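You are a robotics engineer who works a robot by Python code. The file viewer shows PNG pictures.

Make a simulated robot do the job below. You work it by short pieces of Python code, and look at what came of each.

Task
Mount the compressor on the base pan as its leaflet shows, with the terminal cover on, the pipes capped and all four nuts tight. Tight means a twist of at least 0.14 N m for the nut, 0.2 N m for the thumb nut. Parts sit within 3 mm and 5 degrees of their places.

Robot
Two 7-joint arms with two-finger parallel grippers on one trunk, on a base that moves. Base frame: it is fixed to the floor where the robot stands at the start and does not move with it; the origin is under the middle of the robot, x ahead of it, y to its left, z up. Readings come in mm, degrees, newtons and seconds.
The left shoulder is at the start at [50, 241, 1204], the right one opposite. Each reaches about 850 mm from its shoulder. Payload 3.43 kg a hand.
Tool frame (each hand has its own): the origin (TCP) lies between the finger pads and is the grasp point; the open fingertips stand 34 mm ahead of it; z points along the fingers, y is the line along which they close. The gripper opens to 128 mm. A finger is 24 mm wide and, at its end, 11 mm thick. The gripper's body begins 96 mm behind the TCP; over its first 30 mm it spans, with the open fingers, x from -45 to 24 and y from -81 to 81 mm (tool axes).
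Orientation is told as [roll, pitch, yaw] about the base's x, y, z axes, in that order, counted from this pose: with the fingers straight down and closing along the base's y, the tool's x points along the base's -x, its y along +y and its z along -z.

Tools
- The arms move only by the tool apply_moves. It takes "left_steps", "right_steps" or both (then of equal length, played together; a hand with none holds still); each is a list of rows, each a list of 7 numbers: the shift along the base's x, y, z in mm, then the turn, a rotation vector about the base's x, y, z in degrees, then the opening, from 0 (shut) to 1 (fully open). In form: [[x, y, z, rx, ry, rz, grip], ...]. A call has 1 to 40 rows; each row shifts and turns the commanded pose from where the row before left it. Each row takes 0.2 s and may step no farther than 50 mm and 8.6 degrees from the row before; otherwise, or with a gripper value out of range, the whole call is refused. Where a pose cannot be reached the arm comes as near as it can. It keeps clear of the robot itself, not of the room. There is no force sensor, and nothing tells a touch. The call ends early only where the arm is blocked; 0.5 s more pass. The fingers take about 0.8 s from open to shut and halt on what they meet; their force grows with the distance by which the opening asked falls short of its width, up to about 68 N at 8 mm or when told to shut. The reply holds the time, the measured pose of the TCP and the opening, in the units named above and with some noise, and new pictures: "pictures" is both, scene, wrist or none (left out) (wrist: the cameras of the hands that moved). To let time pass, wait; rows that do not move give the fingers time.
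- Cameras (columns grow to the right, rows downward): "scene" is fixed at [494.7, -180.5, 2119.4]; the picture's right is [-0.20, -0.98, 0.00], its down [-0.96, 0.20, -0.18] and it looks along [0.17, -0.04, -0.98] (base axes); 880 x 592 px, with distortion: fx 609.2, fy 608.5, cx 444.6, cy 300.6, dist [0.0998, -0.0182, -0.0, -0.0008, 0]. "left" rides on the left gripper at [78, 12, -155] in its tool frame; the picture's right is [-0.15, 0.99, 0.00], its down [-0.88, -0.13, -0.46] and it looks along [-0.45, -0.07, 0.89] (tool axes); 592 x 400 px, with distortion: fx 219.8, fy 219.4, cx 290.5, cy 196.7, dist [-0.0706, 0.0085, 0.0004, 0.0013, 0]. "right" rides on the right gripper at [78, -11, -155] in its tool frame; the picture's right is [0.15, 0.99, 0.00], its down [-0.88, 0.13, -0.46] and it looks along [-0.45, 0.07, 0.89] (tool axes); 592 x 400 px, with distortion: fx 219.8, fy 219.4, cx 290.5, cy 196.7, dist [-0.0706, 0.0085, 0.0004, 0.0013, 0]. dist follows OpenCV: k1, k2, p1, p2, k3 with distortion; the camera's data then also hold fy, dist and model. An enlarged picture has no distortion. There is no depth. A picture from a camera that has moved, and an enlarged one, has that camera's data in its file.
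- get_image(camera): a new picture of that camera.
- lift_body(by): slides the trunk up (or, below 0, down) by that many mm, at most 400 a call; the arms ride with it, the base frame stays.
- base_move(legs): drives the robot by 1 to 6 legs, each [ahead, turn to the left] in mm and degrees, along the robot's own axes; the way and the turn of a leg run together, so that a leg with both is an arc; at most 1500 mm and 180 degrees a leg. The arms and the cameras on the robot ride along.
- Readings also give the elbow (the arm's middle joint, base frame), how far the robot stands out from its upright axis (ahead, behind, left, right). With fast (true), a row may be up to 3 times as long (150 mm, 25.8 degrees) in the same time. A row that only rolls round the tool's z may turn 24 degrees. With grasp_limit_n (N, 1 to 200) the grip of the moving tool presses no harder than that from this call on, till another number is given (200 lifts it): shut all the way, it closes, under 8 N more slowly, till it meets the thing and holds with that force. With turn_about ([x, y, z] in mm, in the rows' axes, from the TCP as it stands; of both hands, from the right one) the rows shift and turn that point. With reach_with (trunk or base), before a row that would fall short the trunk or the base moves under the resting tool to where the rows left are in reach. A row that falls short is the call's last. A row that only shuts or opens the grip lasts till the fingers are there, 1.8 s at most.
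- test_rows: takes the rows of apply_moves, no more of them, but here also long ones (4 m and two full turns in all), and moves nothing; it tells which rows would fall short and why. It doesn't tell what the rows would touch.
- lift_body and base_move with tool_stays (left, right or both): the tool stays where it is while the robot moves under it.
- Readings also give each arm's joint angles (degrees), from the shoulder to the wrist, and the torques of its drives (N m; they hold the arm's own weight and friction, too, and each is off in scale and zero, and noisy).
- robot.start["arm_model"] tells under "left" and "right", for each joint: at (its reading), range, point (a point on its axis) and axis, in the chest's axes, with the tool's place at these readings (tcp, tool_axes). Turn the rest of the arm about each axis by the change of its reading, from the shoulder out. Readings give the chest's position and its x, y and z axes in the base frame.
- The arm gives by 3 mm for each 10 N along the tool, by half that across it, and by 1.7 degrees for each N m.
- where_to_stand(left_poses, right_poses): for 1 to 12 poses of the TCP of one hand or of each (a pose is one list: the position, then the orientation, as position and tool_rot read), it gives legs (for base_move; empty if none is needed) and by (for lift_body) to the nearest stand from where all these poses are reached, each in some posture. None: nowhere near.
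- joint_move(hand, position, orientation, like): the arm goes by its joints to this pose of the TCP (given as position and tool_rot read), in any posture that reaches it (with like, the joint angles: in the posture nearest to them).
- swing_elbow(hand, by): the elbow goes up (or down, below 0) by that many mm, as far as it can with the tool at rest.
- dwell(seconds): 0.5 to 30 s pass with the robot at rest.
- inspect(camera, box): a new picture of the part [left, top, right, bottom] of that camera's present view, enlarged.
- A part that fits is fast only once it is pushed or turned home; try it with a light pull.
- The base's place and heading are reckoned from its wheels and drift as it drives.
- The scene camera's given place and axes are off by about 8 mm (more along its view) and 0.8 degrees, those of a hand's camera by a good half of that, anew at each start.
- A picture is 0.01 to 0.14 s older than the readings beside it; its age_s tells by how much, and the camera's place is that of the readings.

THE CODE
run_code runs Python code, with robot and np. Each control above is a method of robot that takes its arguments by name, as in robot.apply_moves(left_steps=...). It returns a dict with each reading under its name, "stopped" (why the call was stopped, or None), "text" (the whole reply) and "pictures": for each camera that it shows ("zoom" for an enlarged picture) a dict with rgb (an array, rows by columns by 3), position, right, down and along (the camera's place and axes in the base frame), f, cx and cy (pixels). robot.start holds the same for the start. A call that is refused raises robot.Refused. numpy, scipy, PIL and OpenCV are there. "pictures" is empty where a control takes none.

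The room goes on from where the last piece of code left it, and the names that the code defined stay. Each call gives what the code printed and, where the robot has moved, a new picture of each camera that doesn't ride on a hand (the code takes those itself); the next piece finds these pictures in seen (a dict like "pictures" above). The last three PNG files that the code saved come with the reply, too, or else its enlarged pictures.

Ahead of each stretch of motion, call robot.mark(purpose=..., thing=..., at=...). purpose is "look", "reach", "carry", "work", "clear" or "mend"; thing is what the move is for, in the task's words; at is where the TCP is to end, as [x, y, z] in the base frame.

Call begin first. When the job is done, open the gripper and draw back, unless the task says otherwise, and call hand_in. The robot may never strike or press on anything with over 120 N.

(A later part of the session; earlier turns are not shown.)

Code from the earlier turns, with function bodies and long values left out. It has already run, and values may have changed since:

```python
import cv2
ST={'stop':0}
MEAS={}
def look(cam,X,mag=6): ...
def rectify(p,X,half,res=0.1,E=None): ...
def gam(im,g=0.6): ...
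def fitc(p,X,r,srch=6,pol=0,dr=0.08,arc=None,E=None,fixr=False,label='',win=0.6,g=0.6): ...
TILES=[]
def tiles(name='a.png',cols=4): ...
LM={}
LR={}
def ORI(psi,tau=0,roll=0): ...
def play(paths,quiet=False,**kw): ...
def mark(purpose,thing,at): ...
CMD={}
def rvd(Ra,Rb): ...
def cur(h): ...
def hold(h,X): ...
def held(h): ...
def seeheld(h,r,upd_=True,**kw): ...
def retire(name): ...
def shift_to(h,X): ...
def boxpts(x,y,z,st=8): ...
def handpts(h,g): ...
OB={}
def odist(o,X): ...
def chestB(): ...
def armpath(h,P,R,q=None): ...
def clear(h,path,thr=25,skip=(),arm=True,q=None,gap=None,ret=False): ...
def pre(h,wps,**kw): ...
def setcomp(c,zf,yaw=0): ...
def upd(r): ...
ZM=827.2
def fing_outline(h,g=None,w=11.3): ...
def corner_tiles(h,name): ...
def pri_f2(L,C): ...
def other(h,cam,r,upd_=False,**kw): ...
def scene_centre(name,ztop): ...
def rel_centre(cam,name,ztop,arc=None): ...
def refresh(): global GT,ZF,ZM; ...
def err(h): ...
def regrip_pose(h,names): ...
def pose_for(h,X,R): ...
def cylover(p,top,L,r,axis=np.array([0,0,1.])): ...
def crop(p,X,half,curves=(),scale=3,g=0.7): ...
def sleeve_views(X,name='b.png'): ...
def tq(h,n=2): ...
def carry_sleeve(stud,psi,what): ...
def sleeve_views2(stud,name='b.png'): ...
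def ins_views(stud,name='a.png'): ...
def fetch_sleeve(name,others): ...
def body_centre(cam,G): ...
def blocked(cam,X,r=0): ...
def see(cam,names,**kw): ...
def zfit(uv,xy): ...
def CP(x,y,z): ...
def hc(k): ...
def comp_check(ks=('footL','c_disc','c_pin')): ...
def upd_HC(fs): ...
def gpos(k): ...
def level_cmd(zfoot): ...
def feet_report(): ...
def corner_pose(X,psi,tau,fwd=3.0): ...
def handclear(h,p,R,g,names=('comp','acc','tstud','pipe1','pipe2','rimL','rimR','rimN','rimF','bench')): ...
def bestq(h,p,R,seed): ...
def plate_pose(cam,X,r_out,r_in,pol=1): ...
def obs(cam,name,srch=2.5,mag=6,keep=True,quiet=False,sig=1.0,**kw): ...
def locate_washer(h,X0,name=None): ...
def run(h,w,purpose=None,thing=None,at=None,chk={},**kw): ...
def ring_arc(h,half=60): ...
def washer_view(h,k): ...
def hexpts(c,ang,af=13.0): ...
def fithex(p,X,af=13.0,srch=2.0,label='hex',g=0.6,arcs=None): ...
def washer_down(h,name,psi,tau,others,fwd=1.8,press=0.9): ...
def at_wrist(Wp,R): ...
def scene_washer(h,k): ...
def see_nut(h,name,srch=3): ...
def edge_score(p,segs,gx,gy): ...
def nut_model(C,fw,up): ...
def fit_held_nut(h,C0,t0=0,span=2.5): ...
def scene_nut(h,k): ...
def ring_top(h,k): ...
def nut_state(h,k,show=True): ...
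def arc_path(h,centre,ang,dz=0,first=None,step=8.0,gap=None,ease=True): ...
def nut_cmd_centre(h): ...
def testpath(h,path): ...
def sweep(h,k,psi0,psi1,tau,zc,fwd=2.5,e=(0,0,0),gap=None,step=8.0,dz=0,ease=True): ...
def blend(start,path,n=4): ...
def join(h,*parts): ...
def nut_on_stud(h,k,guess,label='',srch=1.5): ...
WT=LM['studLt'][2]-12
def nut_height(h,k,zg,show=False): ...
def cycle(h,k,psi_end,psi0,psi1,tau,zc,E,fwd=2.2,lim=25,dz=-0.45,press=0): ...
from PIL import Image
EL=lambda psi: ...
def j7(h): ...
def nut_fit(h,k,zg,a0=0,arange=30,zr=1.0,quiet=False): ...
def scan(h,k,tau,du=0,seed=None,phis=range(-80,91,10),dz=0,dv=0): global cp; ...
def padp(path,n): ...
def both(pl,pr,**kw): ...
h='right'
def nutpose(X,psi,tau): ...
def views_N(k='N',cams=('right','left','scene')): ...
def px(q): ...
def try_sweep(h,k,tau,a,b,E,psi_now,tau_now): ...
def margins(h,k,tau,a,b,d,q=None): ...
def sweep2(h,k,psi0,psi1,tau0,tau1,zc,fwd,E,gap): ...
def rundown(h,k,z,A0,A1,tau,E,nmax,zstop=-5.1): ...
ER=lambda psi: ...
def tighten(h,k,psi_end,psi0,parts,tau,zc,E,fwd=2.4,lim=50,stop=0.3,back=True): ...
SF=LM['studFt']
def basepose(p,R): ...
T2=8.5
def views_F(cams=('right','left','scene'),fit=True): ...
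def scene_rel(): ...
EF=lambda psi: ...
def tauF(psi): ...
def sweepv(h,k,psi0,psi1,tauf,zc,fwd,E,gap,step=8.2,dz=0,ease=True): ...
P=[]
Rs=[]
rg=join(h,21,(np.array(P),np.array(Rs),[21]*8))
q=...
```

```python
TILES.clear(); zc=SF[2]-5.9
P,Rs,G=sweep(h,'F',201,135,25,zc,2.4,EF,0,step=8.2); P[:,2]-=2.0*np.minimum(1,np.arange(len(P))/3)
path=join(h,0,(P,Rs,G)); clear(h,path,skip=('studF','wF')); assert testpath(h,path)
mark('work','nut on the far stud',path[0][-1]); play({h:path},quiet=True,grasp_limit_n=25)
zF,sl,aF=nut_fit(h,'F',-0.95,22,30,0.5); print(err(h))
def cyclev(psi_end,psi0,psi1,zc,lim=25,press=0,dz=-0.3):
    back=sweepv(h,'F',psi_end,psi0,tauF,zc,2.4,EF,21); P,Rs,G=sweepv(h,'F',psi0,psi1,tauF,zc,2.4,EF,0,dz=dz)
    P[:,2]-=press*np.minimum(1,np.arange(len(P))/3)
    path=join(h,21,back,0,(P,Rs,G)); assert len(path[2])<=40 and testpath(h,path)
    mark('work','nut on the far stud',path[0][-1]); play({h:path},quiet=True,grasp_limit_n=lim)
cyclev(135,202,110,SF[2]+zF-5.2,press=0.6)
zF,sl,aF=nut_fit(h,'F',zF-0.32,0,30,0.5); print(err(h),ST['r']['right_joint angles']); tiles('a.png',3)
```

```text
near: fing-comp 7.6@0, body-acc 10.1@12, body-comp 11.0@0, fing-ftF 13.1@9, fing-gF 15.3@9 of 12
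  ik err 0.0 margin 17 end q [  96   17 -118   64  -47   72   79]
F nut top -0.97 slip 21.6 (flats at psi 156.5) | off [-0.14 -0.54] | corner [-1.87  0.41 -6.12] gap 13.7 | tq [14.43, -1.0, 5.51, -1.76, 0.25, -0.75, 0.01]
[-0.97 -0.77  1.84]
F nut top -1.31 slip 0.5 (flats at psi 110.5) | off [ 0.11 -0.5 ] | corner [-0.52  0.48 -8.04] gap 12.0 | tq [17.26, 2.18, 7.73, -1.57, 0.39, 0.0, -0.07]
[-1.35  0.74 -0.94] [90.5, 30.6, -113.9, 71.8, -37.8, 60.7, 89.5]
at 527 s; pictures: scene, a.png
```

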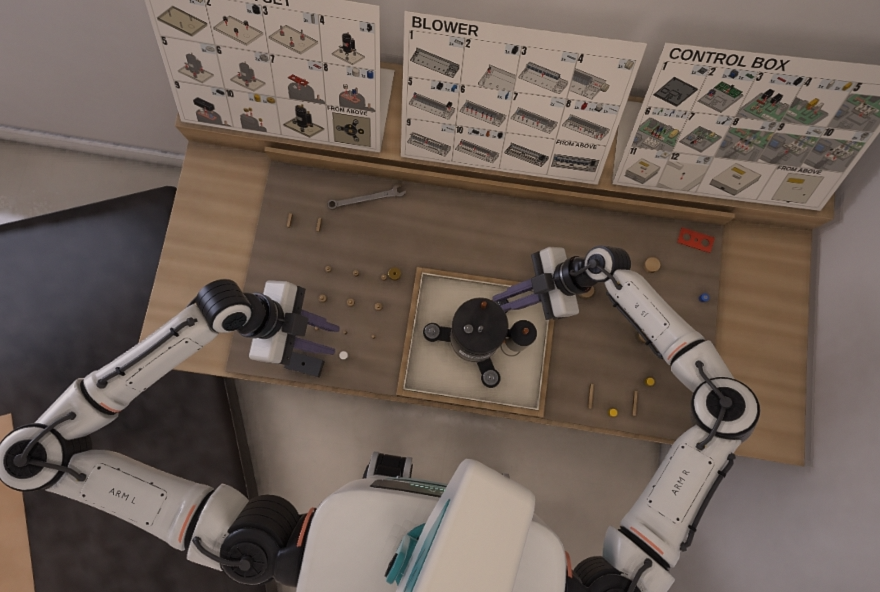

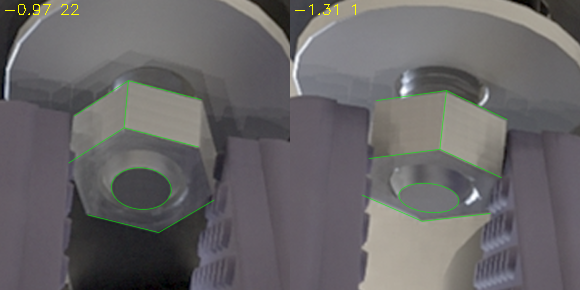

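```python
def tauF(psi): return 25+14.5*(max(0,161-psi)/50)**1.3+1.6*(max(0,psi-180)/26)
EF=lambda psi: np.array([-0.9,0.0,np.interp(psi,[107,206],[-0.5,0.2])])
for psi in (206,107):
    p,R=corner_pose([SF[0],SF[1],WT+2],psi,tauF(psi),2.4); print(psi,tauF(psi),handclear(h,p,R,21))
TILES.clear(); pe=110; F0,F1=206,107
def rundownF(n,zstop):
    global pe,zF,aF,sl
    for i in range(n):
        if zF-0.42<zstop: break
        cyclev(pe,F0,F1,max(SF[2]+zF-5.2,SF[2]-11.0),dz=-0.38); pe=F1
        z1,sl,aF=nut_fit(h,'F',zF-0.38,0,30,0.4); print('    err',err(h),'t',ST['r']['time']); zF=0.6*z1+0.4*(zF-0.38)
        if MEAS[h][2]<10.5: print('lost'); break
rundownF(4,-5.4); print(zF); tiles('a.png',4)
```

```text
206 26.6 6.685297992543191
107 41.02576922001178 8.487710161445996
F nut top -1.81 slip 19.8 (flats at psi 127.0) | off [-0.1   0.13] | corner [-3.68  0.34 -7.53] gap 13.8 | tq [18.38, -0.96, 10.93, -1.68, 1.14, -0.48, -0.02]
    err [-0.65 -1.13 -1.07] t 535.7
F nut top -1.95 slip 0.9 (flats at psi 107.7) | off [ 0.54 -1.25] | corner [-0.97  0.43 -9.1 ] gap 12.3 | tq [16.95, 2.18, 9.31, -2.1, 0.64, -0.36, 0.05]
    err [-1.22 -0.2  -2.24] t 543.8
F nut top -2.36 slip 2.4 (flats at psi 109.5) | off [-1.13  0.96] | corner [-2.8   0.31 -7.94] gap 12.3 | tq [16.54, 1.48, 8.69, -2.08, 0.56, -0.01, -0.02]
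    err [-2.28  0.45 -0.75] t 552.3
F nut top -2.77 slip 2.2 (flats at psi 109.4) | off [-1.74  0.35] | corner [-1.8   0.37 -8.9 ] gap 12.3 | tq [16.64, 1.12, 8.95, -2.77, 0.51, -0.28, -0.09]
    err [-3.07  0.6  -1.45] t 560.8
-2.764999802080384
at 561 s; pictures: scene, a.png
```

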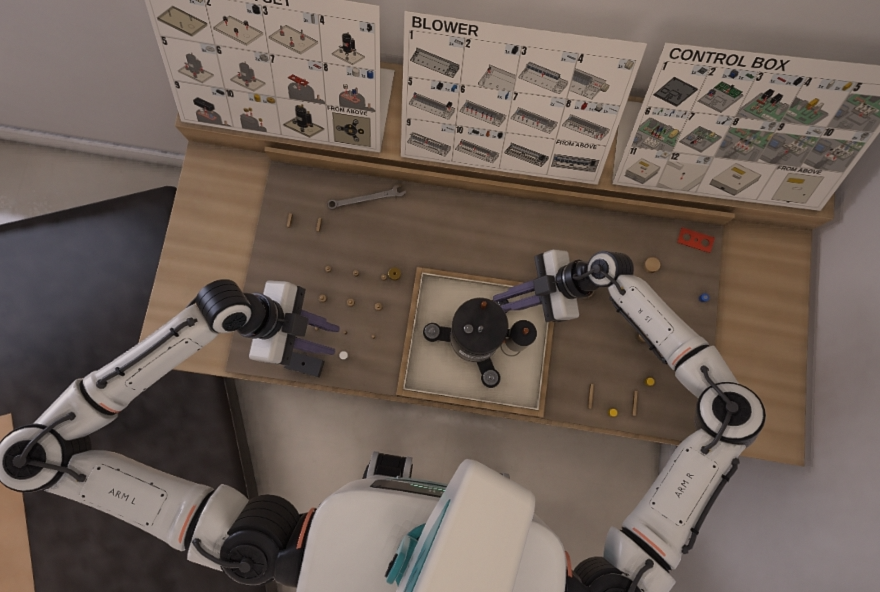

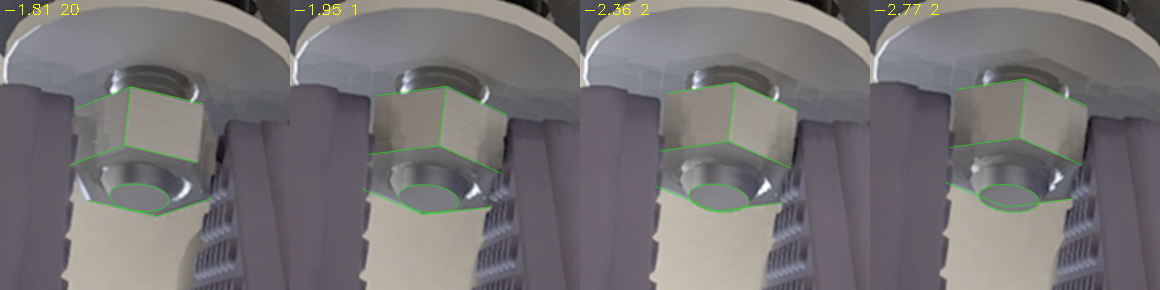

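```python
EF=lambda psi: np.array([-1.3,0.0,np.interp(psi,[107,206],[-1.0,0.0])])
TILES.clear(); rundownF(7,-5.5); print(zF); tiles('a.png',4)
```

```text
F nut top -3.21 slip 15.6 (flats at psi 122.6) | off [-0.77  0.55] | corner [-2.74  0.39 -9.18] gap 13.7 | tq [17.6, 1.76, 10.09, -2.2, 0.78, -0.38, -0.06]
    err [-2.21  0.06 -1.78] t 569.0
F nut top -3.61 slip 0.8 (flats at psi 107.9) | off [-0.93  0.85] | corner [-2.36  0.39 -9.61] gap 12.6 | tq [17.61, 1.01, 9.82, -3.53, 0.7, -0.66, 0.0]
    err [-2.27  0.64 -1.85] t 577.2
F nut top -4.07 slip 1.5 (flats at psi 108.5) | off [-0.5   1.48] | corner [-3.9   0.39 -9.79] gap 12.7 | tq [17.29, -0.2, 10.48, -2.09, 0.86, -0.8, -0.01]
    err [-1.53 -0.04 -1.54] t 585.4
F nut top -4.42 slip 1.2 (flats at psi 108.0) | off [-0.22 -0.59] | corner [ -1.68   0.48 -10.92] gap 12.7 | tq [17.12, 0.45, 10.18, -1.92, 0.75, -0.83, 0.0]
    err [-2.11 -0.18 -2.29] t 593.7
F nut top -4.80 slip 30.3 (flats at psi 137.3) | off [0.36 0.15] | corner [ -1.9    0.42 -10.84] gap 12.6 | tq [17.21, 1.32, 8.89, -2.32, 0.46, -0.35, 0.0]
    err [-1.41  0.4  -1.8 ] t 602.5
F nut top -5.00 slip 30.8 (flats at psi 137.7) | off [-0.37  2.08] | corner [ -5.15   0.29 -10.05] gap 12.2 | tq [16.56, -0.85, 10.23, -0.73, 0.96, -0.66, -0.01]
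    err [-1.1  -0.61 -0.57] t 610.7
F nut top -5.90 slip 30.5 (flats at psi 137.4) | off [-0.37  2.02] | corner [ -4.67   0.31 -10.12] gap 12.1 | tq [15.83, -0.36, 8.41, -1.38, 0.48, -0.54, -0.01]
    err [-1.24 -0.25 -0.39] t 619.4
-5.7222948461515255
at 619 s; pictures: scene, a.png
```

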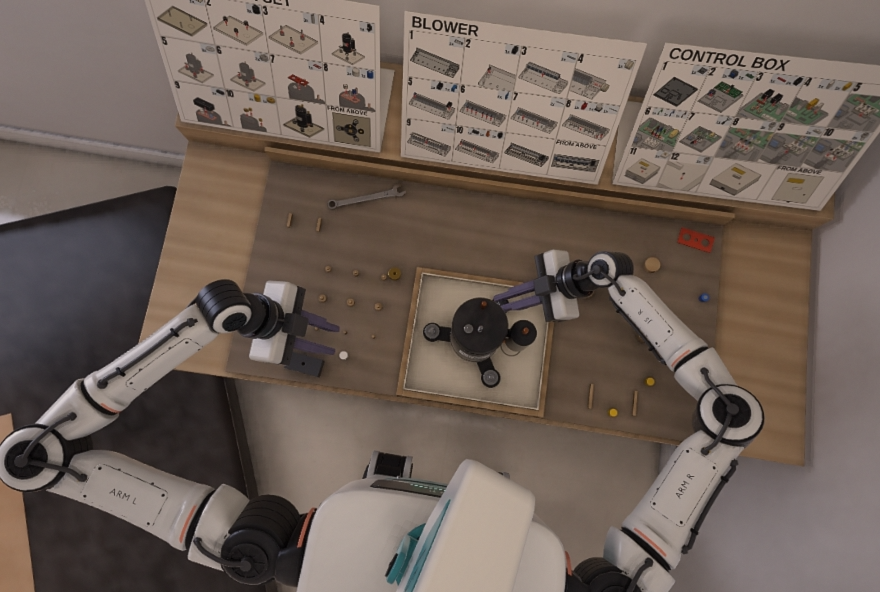

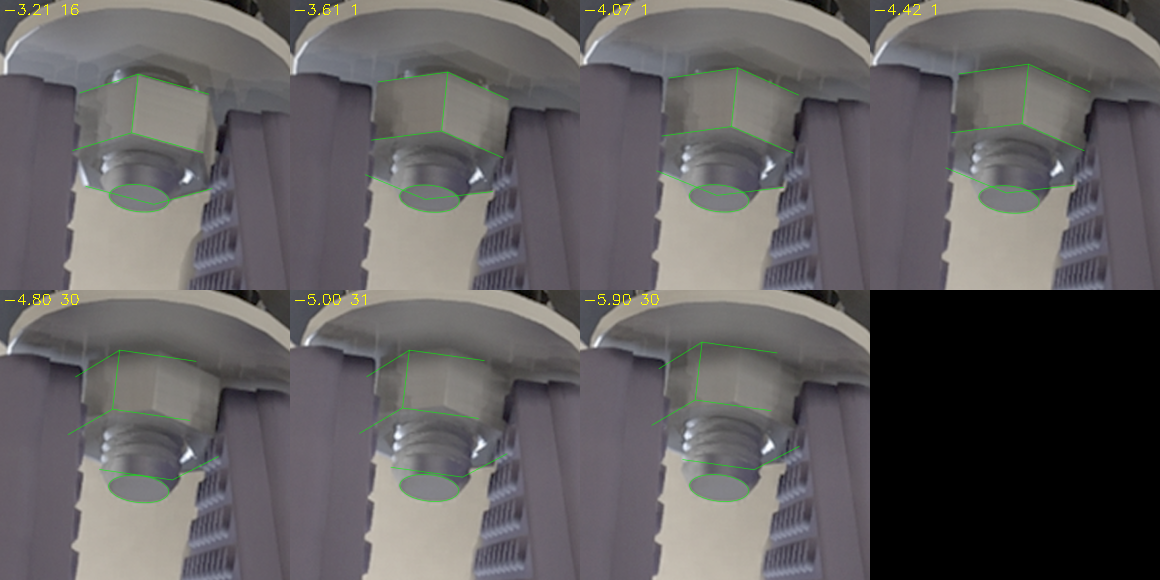

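```python
def tightenF(psi_end,psi0,parts,zc,fwd=1.8,lim=55,stop=0.25,back=True):
    a=psi0
    for i,part in enumerate(parts):
        b=a-part; st=sweepv(h,'F',a,b,tauF,zc,fwd,EF,0,ease=False)
        path=join(h,21,sweepv(h,'F',psi_end,psi0,tauF,zc,fwd,EF,21),0,st) if (i==0 and back) else join(h,st)
        assert testpath(h,path); mark('work','nut on the far stud',path[0][-1]); play({h:path},quiet=True,grasp_limit_n=lim)
        a=b; z,sl,an=nut_fit(h,'F',-5.8,5,7,0.2)
        if j7(h)>stop or MEAS[h][2]<10.5 or MEAS[h][2]>13.0: break
    return a
TILES.clear(); psiF=tightenF(107,168,[24,14,12,11],SF[2]-11.0); print(psiF,err(h)); tiles('a.png',4)
p=look(h,SF-[0,0,7],6); Image.fromarray(crop(p,SF-[0,0,7],150,[],2,0.55)).save('b.png')
```

```text
F nut top -5.69 slip 12.9 (flats at psi 156.9) | off [ 0.2  -0.37] | corner [ -1.59   0.45 -12.03] gap 11.7 | tq [16.02, -0.25, 6.24, -2.24, 0.41, 0.08, 0.01]
F nut top -5.75 slip -4.2 (flats at psi 125.7) | off [0.82 0.11] | corner [ -1.22   0.5  -12.11] gap 11.7 | tq [16.34, 0.73, 6.82, -2.23, 0.25, -0.45, 0.09]
F nut top -5.83 slip 6.5 (flats at psi 124.7) | off [ 0.04 -1.02] | corner [ -0.48   0.53 -12.29] gap 11.7 | tq [16.09, 2.4, 7.63, -2.62, 0.3, -0.54, 0.07]
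F nut top -5.87 slip 21.4 (flats at psi 128.7) | off [-0.39  0.24] | corner [ -1.52   0.4  -11.5 ] gap 11.7 | tq [15.7, 1.81, 7.18, -1.87, 0.29, -0.43, 0.16]
107 [-1.99  0.27 -1.48]
at 627 s; pictures: scene, a.png, b.png
```

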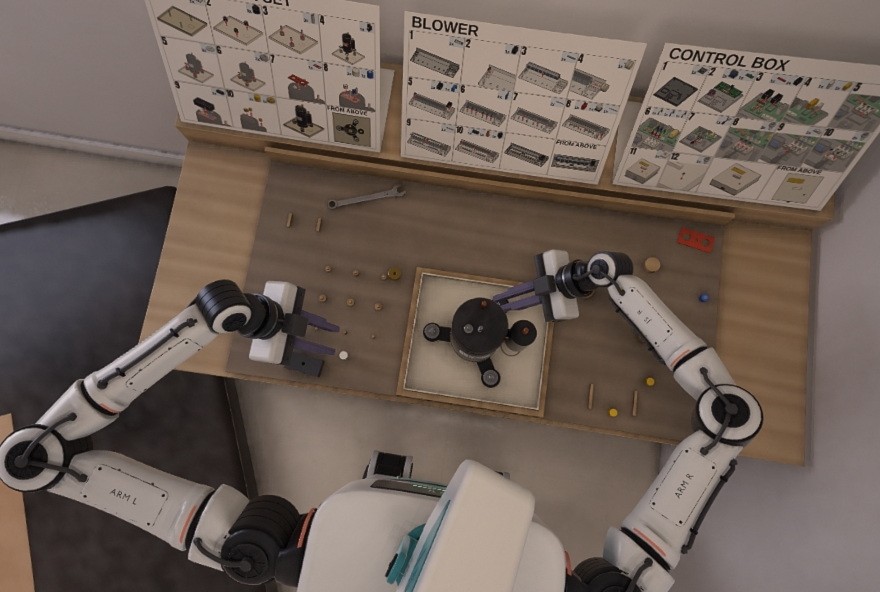

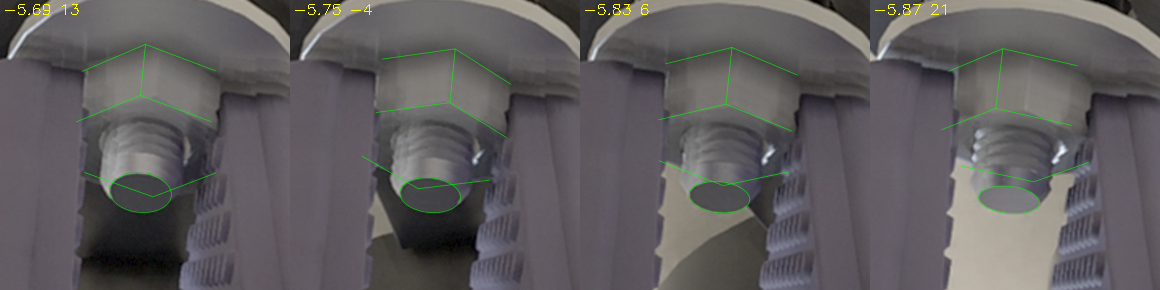

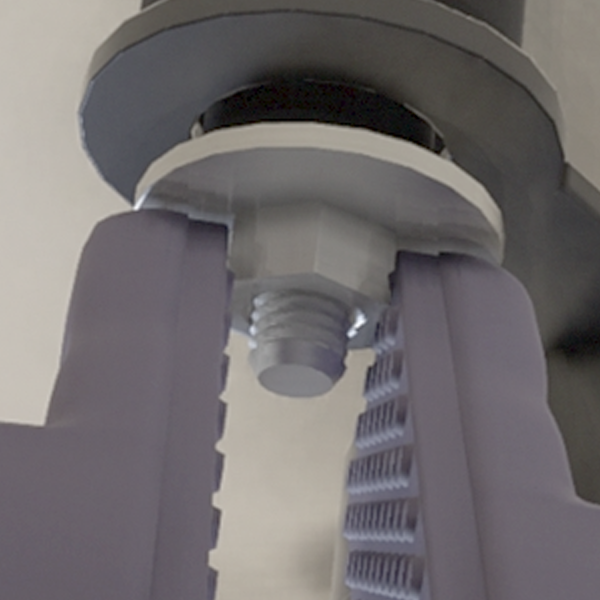

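```python
TILES.clear(); psiF=tightenF(107,169.5,[10,8,8,8],SF[2]-10.8,lim=62,stop=0.24); print(psiF,err(h),rvd(MEAS[h][1],CMD[h][1])); tiles('a.png',4)
p=look(h,SF-[0,0,7],6); Image.fromarray(crop(p,SF-[0,0,7],150,[],2,0.55)).save('b.png')
```

```text
F nut top -5.56 slip -0.1 (flats at psi 159.5) | off [-0.18 -1.23] | corner [ -2.15   0.46 -11.88] gap 11.6 | tq [16.44, -0.14, 5.98, -1.01, 0.56, -0.08, 0.07]
F nut top -5.88 slip -2.0 (flats at psi 149.7) | off [-1.52  0.29] | corner [ -3.01   0.42 -11.07] gap 11.6 | tq [16.92, 0.8, 6.26, -2.71, 0.34, -0.25, 0.07]
F nut top -5.90 slip 3.2 (flats at psi 146.9) | off [-1.22 -0.34] | corner [ -3.72   0.27 -10.59] gap 11.6 | tq [16.8, 0.87, 6.37, -1.83, 0.45, -0.18, 0.07]
F nut top -5.00 slip 28.2 (flats at psi 163.9) | off [ 1.75 -1.17] | corner [ -1.15   0.51 -12.49] gap 11.6 | tq [16.2, -0.29, 6.27, -1.66, 0.46, -0.03, 0.14]
135.5 [-0.31 -1.01 -2.31] [-0.03 -0.03  0.3 ]
at 633 s; pictures: scene, a.png, b.png
```

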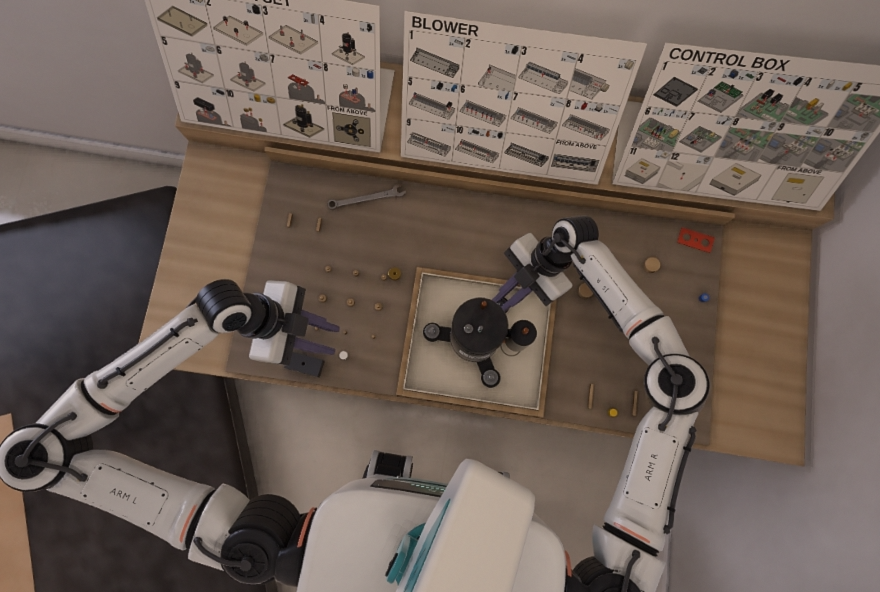

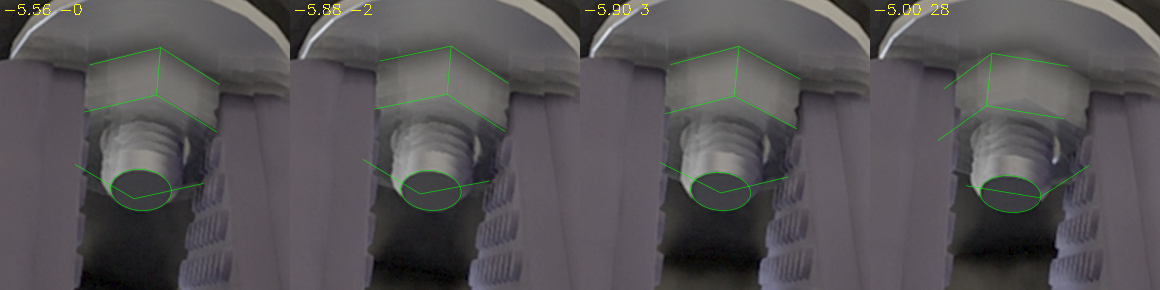

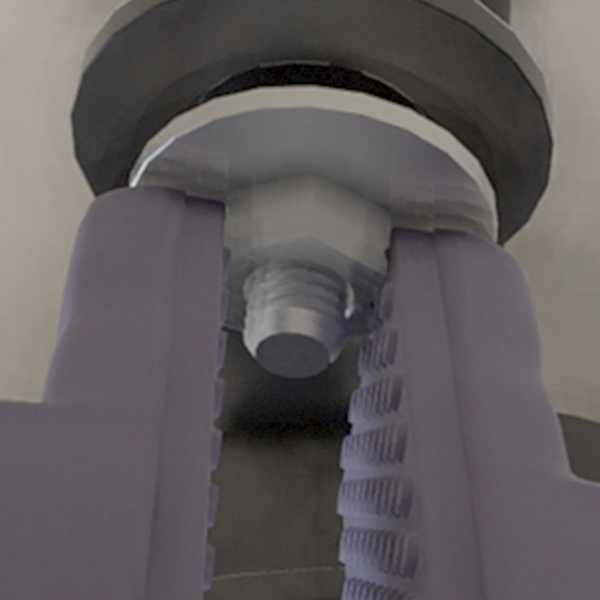

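```python
TILES.clear(); psiF=tightenF(None,psiF,[9.5,9.5,9.5],SF[2]-10.8,lim=62,stop=0.24,back=False); print(psiF,err(h),rvd(MEAS[h][1],CMD[h][1])); tiles('a.png',4)
p=look(h,SF-[0,0,7],6); Image.fromarray(crop(p,SF-[0,0,7],150,[],2,0.55)).save('b.png')
```

```text
F nut top -6.02 slip -3.8 (flats at psi 122.5) | off [-0.48  0.39] | corner [ -2.58   0.34 -11.35] gap 11.6 | tq [16.57, 0.19, 7.39, -2.57, 0.42, -0.36, 0.1]
F nut top -6.00 slip -2.0 (flats at psi 114.7) | off [-0.55 -0.05] | corner [ -2.64   0.33 -11.28] gap 11.6 | tq [16.48, 0.47, 7.93, -2.73, 0.53, -0.44, 0.13]
F nut top -5.96 slip -17.2 (flats at psi 89.8) | off [ 1.21 -0.57] | corner [ -1.43   0.41 -11.77] gap 11.6 | tq [15.7, 0.34, 8.66, -2.13, 0.55, -0.4, 0.02]
107.0 [-0.58 -0.36 -1.89] [-0.   -0.08  0.03]
at 636 s; pictures: scene, a.png, b.png
```

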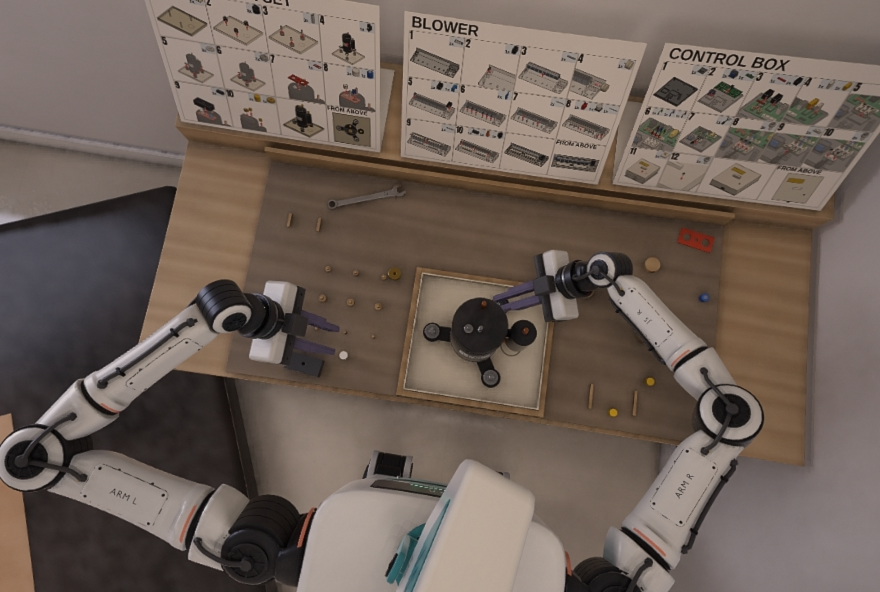

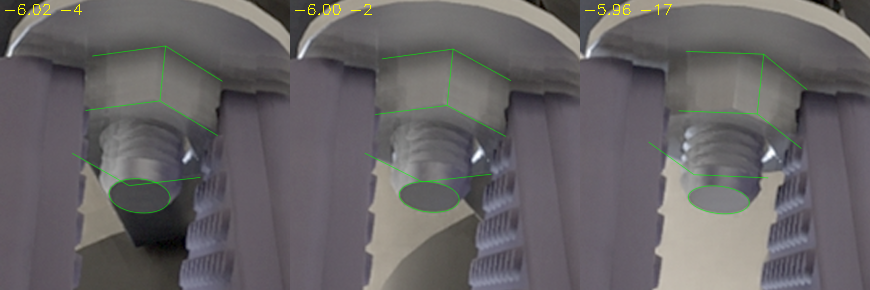

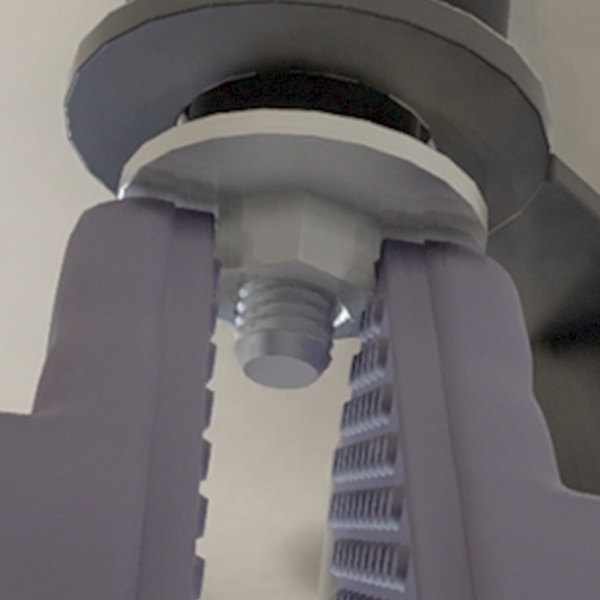

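```python
TILES.clear(); psiF=tightenF(107,168.5,[12,10,10,10],SF[2]-10.8,lim=62,stop=0.22); print(psiF,err(h),rvd(MEAS[h][1],CMD[h][1])); tiles('a.png',4)
p=look(h,SF-[0,0,7],6); Image.fromarray(crop(p,SF-[0,0,7],150,[],2,0.55)).save('b.png')
```

```text
F nut top -6.08 slip -2.9 (flats at psi 153.8) | off [-0.98  0.54] | corner [ -3.7    0.34 -10.7 ] gap 11.6 | tq [16.31, -0.43, 6.08, -1.77, 0.5, 0.13, 0.11]
F nut top -5.95 slip 7.4 (flats at psi 154.0) | off [-2.36  1.05] | corner [ -4.14   0.29 -10.46] gap 11.6 | tq [16.97, 0.99, 5.64, -1.69, 0.31, 0.0, 0.19]
F nut top -5.25 slip 2.0 (flats at psi 138.8) | off [-1.66  0.27] | corner [ -2.92   0.35 -11.49] gap 11.6 | tq [16.39, 1.53, 6.4, -2.07, 0.32, -0.33, 0.18]
F nut top -6.16 slip -15.9 (flats at psi 111.0) | off [ 0.59 -0.86] | corner [ -1.46   0.43 -12.37] gap 11.6 | tq [17.35, 1.89, 7.56, -2.52, 0.45, -0.54, 0.25]
126.5 [-1.35 -0.75 -2.24] [-0.13 -0.41  0.43]
at 643 s; pictures: scene, a.png, b.png
```

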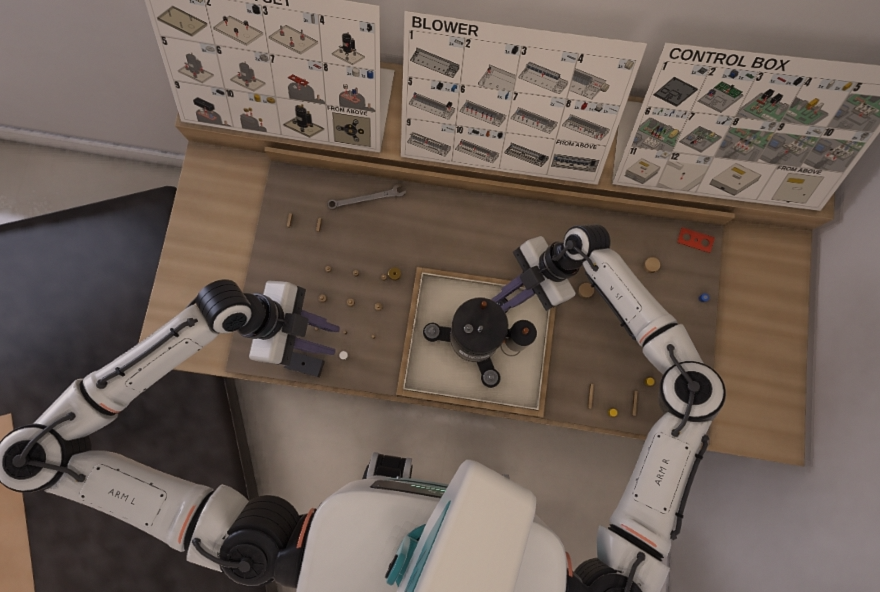

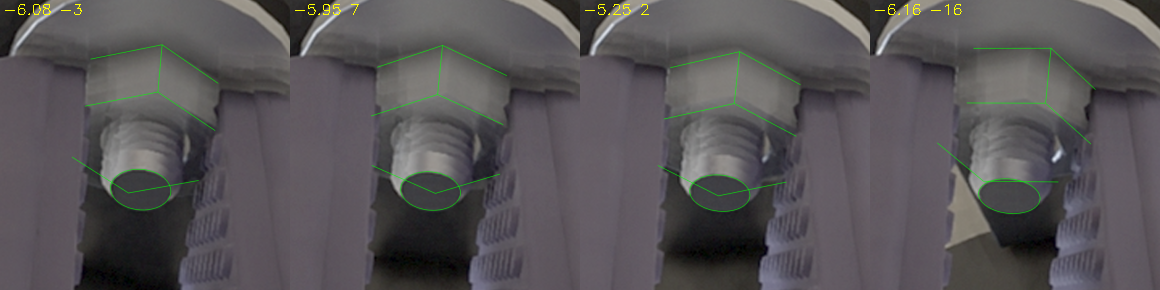

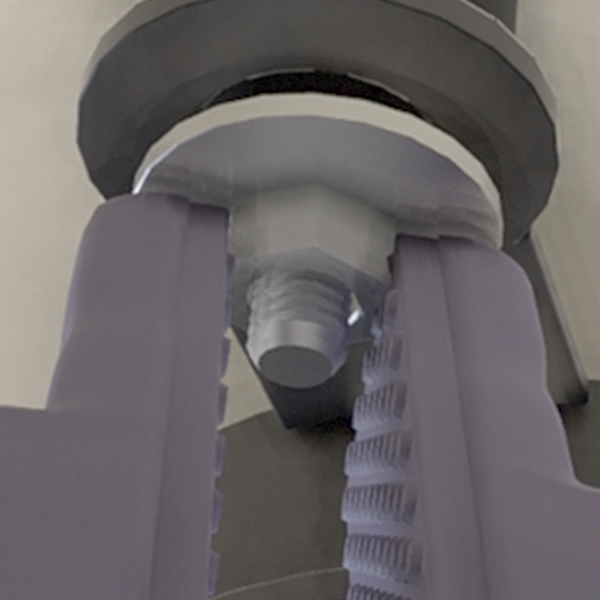

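```python
TILES.clear(); psiF=tightenF(None,psiF,[10,9.5],SF[2]-10.8,lim=62,stop=0.3,back=False); print(psiF,err(h),rvd(MEAS[h][1],CMD[h][1])); tiles('a.png',4)
p=look(h,SF-[0,0,7],6); Image.fromarray(crop(p,SF-[0,0,7],150,[],2,0.55)).save('b.png')
```

```text
F nut top -6.34 slip -3.4 (flats at psi 113.8) | off [-0.33  1.22] | corner [ -2.57   0.37 -11.57] gap 11.6 | tq [16.84, 0.9, 8.35, -1.57, 0.73, -0.79, 0.28]
F nut top -6.14 slip 6.8 (flats at psi 114.7) | off [-1.15  0.46] | corner [ -3.53   0.28 -11.07] gap 12.3 | tq [16.88, 1.05, 8.32, -1.85, 0.8, -0.68, 0.5]
107.0 [-2.05 -1.31 -1.21] [ 0.16 -0.26  1.04]
at 644 s; pictures: scene, a.png, b.png
```

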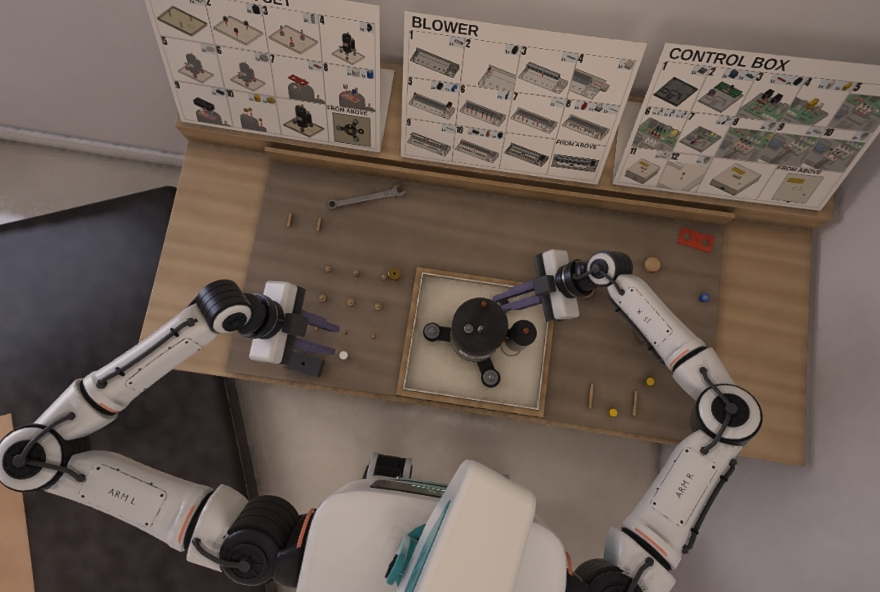

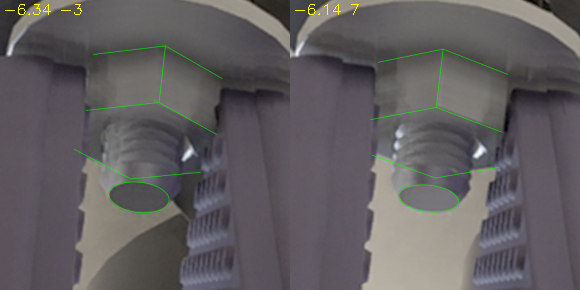

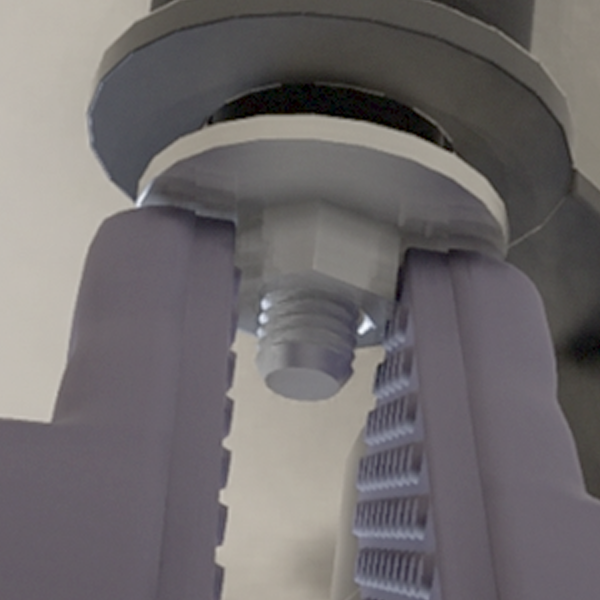

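```python
def zs(box):
    return robot.inspect(camera='scene',box=box)['pictures']['zoom']['rgb']
a=zs([270,55,380,110]); b=zs([180,88,290,143]); c=zs([275,100,380,152])
print(a.shape,b.shape,c.shape)
Image.fromarray(gam(a,0.8)).save('a.png'); Image.fromarray(gam(b,0.8)).save('b.png'); Image.fromarray(gam(c,0.8)).save('c.png')
```

```text
(587, 880, 3) (587, 880, 3) (587, 880, 3)
at 644 s; pictures: a.png, b.png, c.png
```

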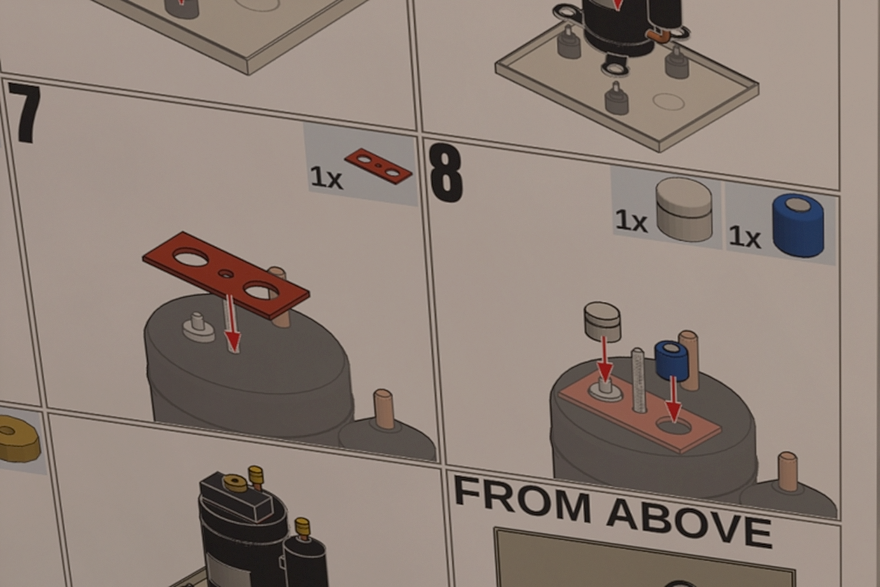

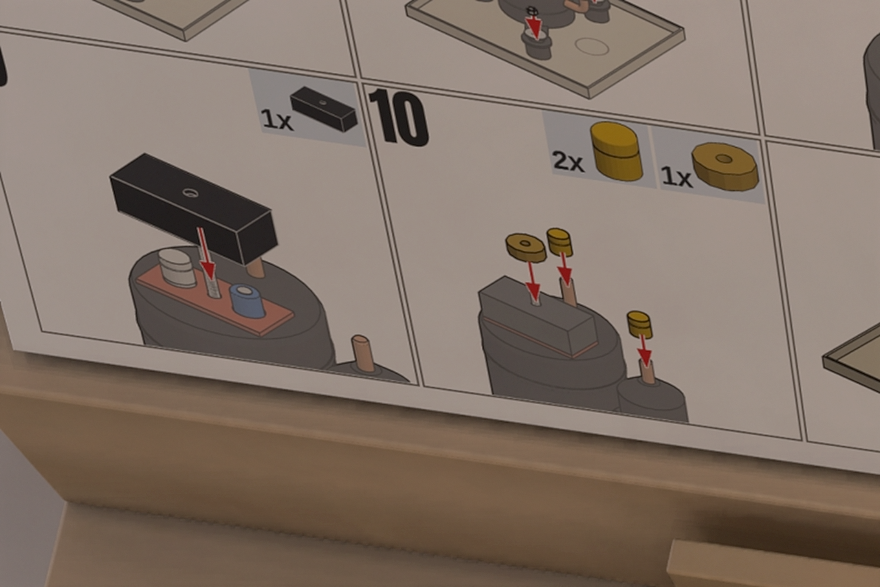

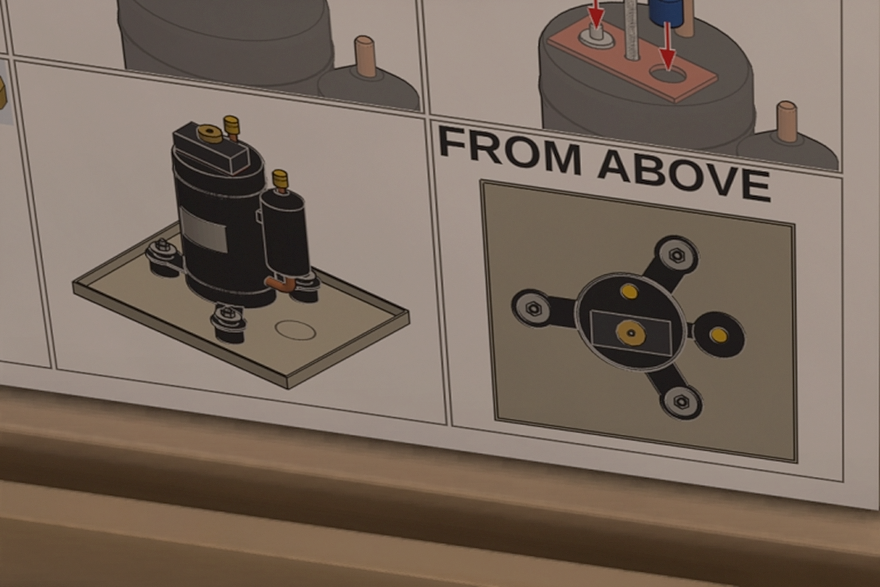

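```python
G0=np.array([994.5,-485,ZM+2]); ps=look('scene',G0,8)
im,e1,e2,n=rectify(ps,G0,55,0.12); im=gam(im,0.7)
for k in range(-50,51,10):
    x=int(n+k/0.12); cv2.line(im,(x,0),(x,8),(255,255,0)); cv2.line(im,(0,x),(8,x),(255,255,0))
Image.fromarray(im).save('a.png'); print(n)
T0=np.array([700,-66,1050.]); ps=look('scene',T0,7); im,e1,e2,n=rectify(ps,T0,85,0.2); Image.fromarray(gam(im,0.5)).save('b.png'); print(n)
print({k:LM[k] for k in LM if k.startswith('c_')},{k:LR[k] for k in LR if k.startswith('c_')})
```

```text
458
425
{'c_disc': array([ 833.21, -335.53, 1042.88]), 'c_pin': array([ 833.19, -335.6 , 1050.32]), 'c_stud': array([ 833.09, -355.02, 1079.44]), 'c_pipe1': array([ 876.32, -355.23, 1069.19]), 'c_pipe2': array([ 845.61, -435.56, 1046.71]), 'c_acc': array([ 845.46, -435.09, 1015.69])} {'c_disc': (8.05, {'dr': 0.02, 'pol': 1}), 'c_pin': (2.5, {'dr': 0.15, 'flat': 1, 'win': 0.3}), 'c_stud': (2.15, {'dr': 0.08, 'flat': 1.5, 'win': 0.2, 'g': 1.2}), 'c_pipe1': (3.9, {'dr': 0.08, 'flat': 1.5, 'win': 0.3}), 'c_pipe2': (3.9, {'dr': 0.08, 'flat': 1.5, 'win': 0.3}), 'c_acc': (23.95, {'dr': 0.01, 'g': 0.5})}
at 644 s; pictures: a.png, b.png
```

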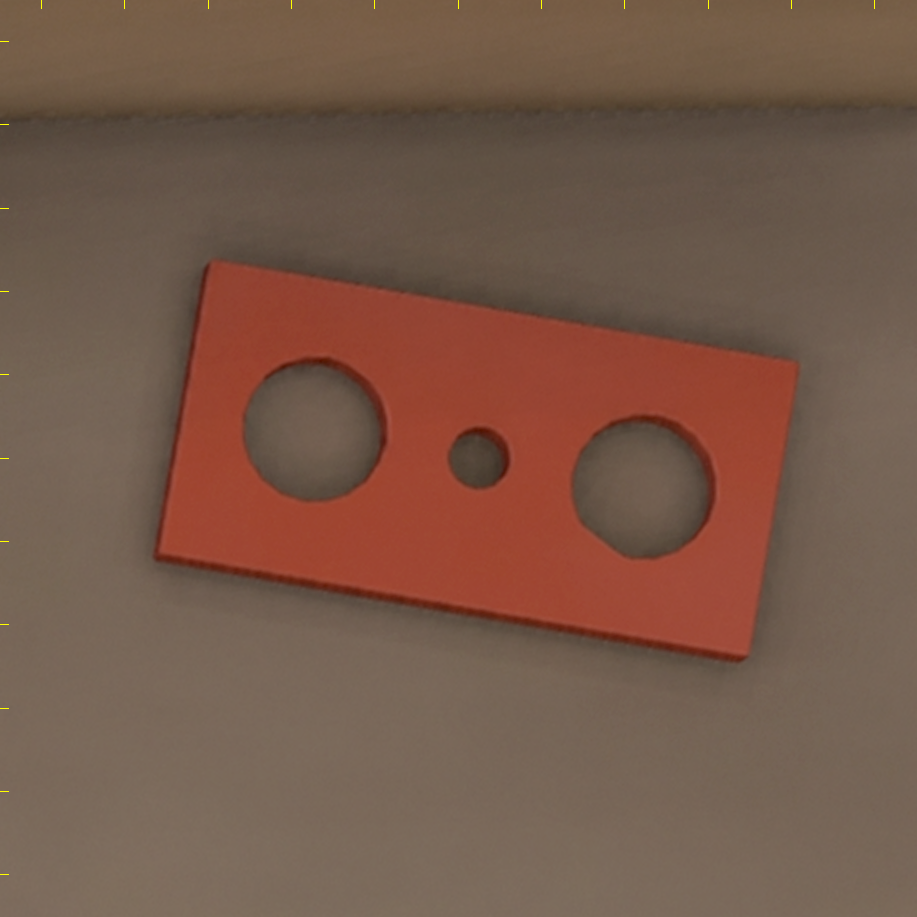

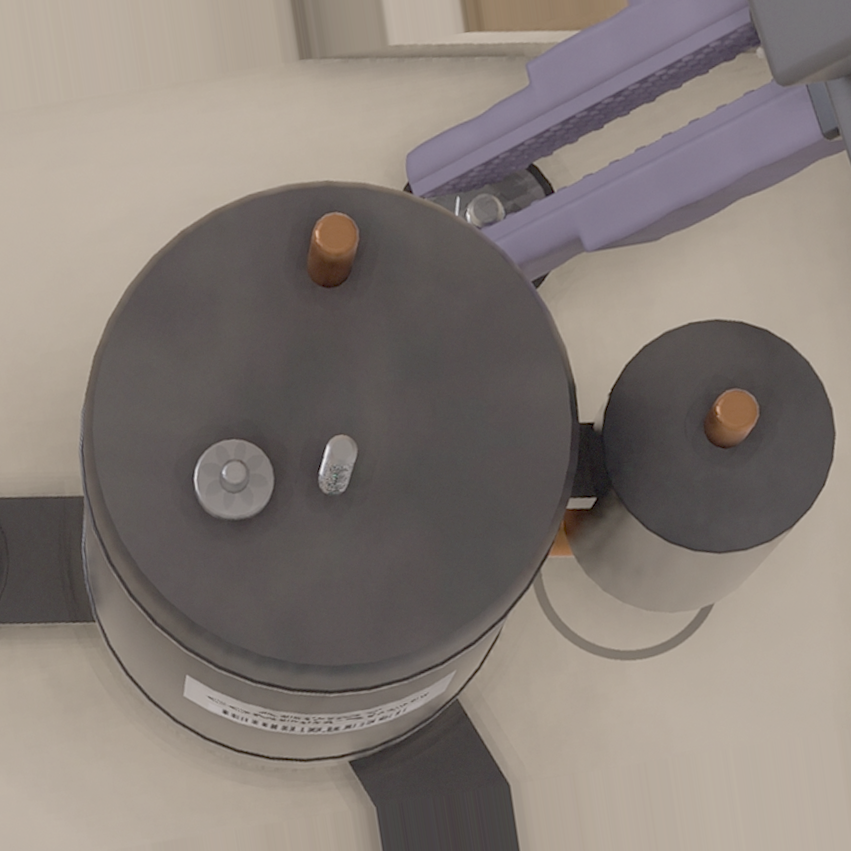

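```python
def cpose(X,psi,tau,fwd=1.0):
    R=ORI(psi,tau); s=1 if tau>=0 else -1; f=s*np.array([np.cos(np.radians(psi)),np.sin(np.radians(psi)),0])
    return np.array(X,float)-fwd*f-R@[s*11.5,0,34],R
TILES.clear(); D=np.array([-145.4,308,10.7])
for a_,b_ in (('t_disc','c_disc'),('t_pin','c_pin'),('t_stud','c_stud'),('t_pipe1','c_pipe1'),('t_pipe2','c_pipe2'),('t_acc','c_acc')):
    LM[a_]=LM[b_]+D; LR[a_]=LR[b_]; f=fitc(look('scene',LM[a_],8),LM[a_],LR[a_][0],srch=2,label=a_,**LR[a_][1]); print(a_,LM[a_],f['C']-LM[a_],'r %.2f sd %.2f'%(f['r'],f['sd'])); LM[a_]=f['C'].copy()
GK=np.array([994.5,-487.5,ZM+2]); ax=np.array([np.cos(np.radians(80)),np.sin(np.radians(80)),0]); HS=[]
for s,r_ in ((20,8.65),(0,3.7),(-20,8.65)):
    f=fitc(look('scene',GK,8),GK+s*ax,r_,srch=1.5,dr=0.04,label='hole'); HS.append(f['C']); print(f['C'],f['r'],f['sd'])
GK=np.mean(HS,0); d_=HS[0]-HS[2]; print(GK,np.degrees(np.arctan2(d_[1],d_[0])),np.linalg.norm(d_)); tiles('a.png',5)
TG=-28; OB['rail']=('box',(1034,-545,0),(1300,-300,ZM+46)); OB['railM']=('box',(1029,-300,0),(1300,100,ZM+46))
pR,RR_,_=CMD[h]; ph,Rh=cpose([GK[0],GK[1],ZM+25],170,TG)
w=[(pR-RR_[:,2]*22+[0,0,16],RR_,22,20),([860,-260,945],ORI(135,15),60),([940,-430,925],ORI(165,-20),88),(ph,Rh,88,15)]
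t=pre(h,w)
cp,cR=chestB(); TS=LM['t_stud']
p,R=cpose([TS[0],TS[1],1052],180,TG); q,e_,mg,ac,pts=bestq(h,p,R,[100,40,-110,110,-90,60,60]); print(q.round(),e_,mg,pts.round())
```

```text
t_disc [ 687.81  -27.53 1053.58] [ 0.93 -0.14  0.  ] r 7.96 sd 0.03
t_pin [ 687.79  -27.6  1061.02] [1.15 0.04 0.  ] r 2.22 sd 0.05
t_stud [ 687.69  -47.02 1090.14] [ 1.69 -0.45  0.  ] r 2.37 sd 0.04
t_pipe1 [ 730.92  -47.23 1079.89] [1.74 0.38 0.  ] r 4.03 sd 0.07
t_pipe2 [ 700.21 -127.56 1057.41] [ 1.86 -0.01  0.  ] r 4.13 sd 0.06
t_acc [ 700.06 -127.09 1026.39] [ 1.51 -0.3   0.  ] r 23.88 sd 0.04
[ 997.96 -467.77  833.3 ] 8.66124033978668 0.032720839462048165
[ 994.52 -487.48  833.3 ] 3.7037839502350858 0.023025838855587892
[ 991.07 -507.22  833.3 ] 8.668357171854511 0.03948974626525285
[ 994.52 -487.49  833.3 ] 80.10051201048368 40.04653417981743
near: fing-wF 2.2@0, fing-studF 6.0@0, body-acc 8.4@0, fing-rail 10.9@20, fing-ftF 11.2@0, fing-comp 11.4@0, fing-gF 13.4@0, fing-acc 13.8@3 of 20
  ik err 0.0 margin 28 end q [  86   36 -112   34  -76   46    9]
20 rows: every row is in reach
[ 122.   18. -100.  120.  -91.   80.  103.] 2.499291960690699e-13 23.62398622782007 [[ 329. -201. 1206.]
 [ 329. -265. 1206.]
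 [ 405. -294. 1252.]
 [ 587. -340. 1362.]
 [ 594. -244. 1347.]
 [ 572.  -47. 1296.]
 [ 598.  -47. 1247.]]
at 644 s; pictures: scene, a.png
```

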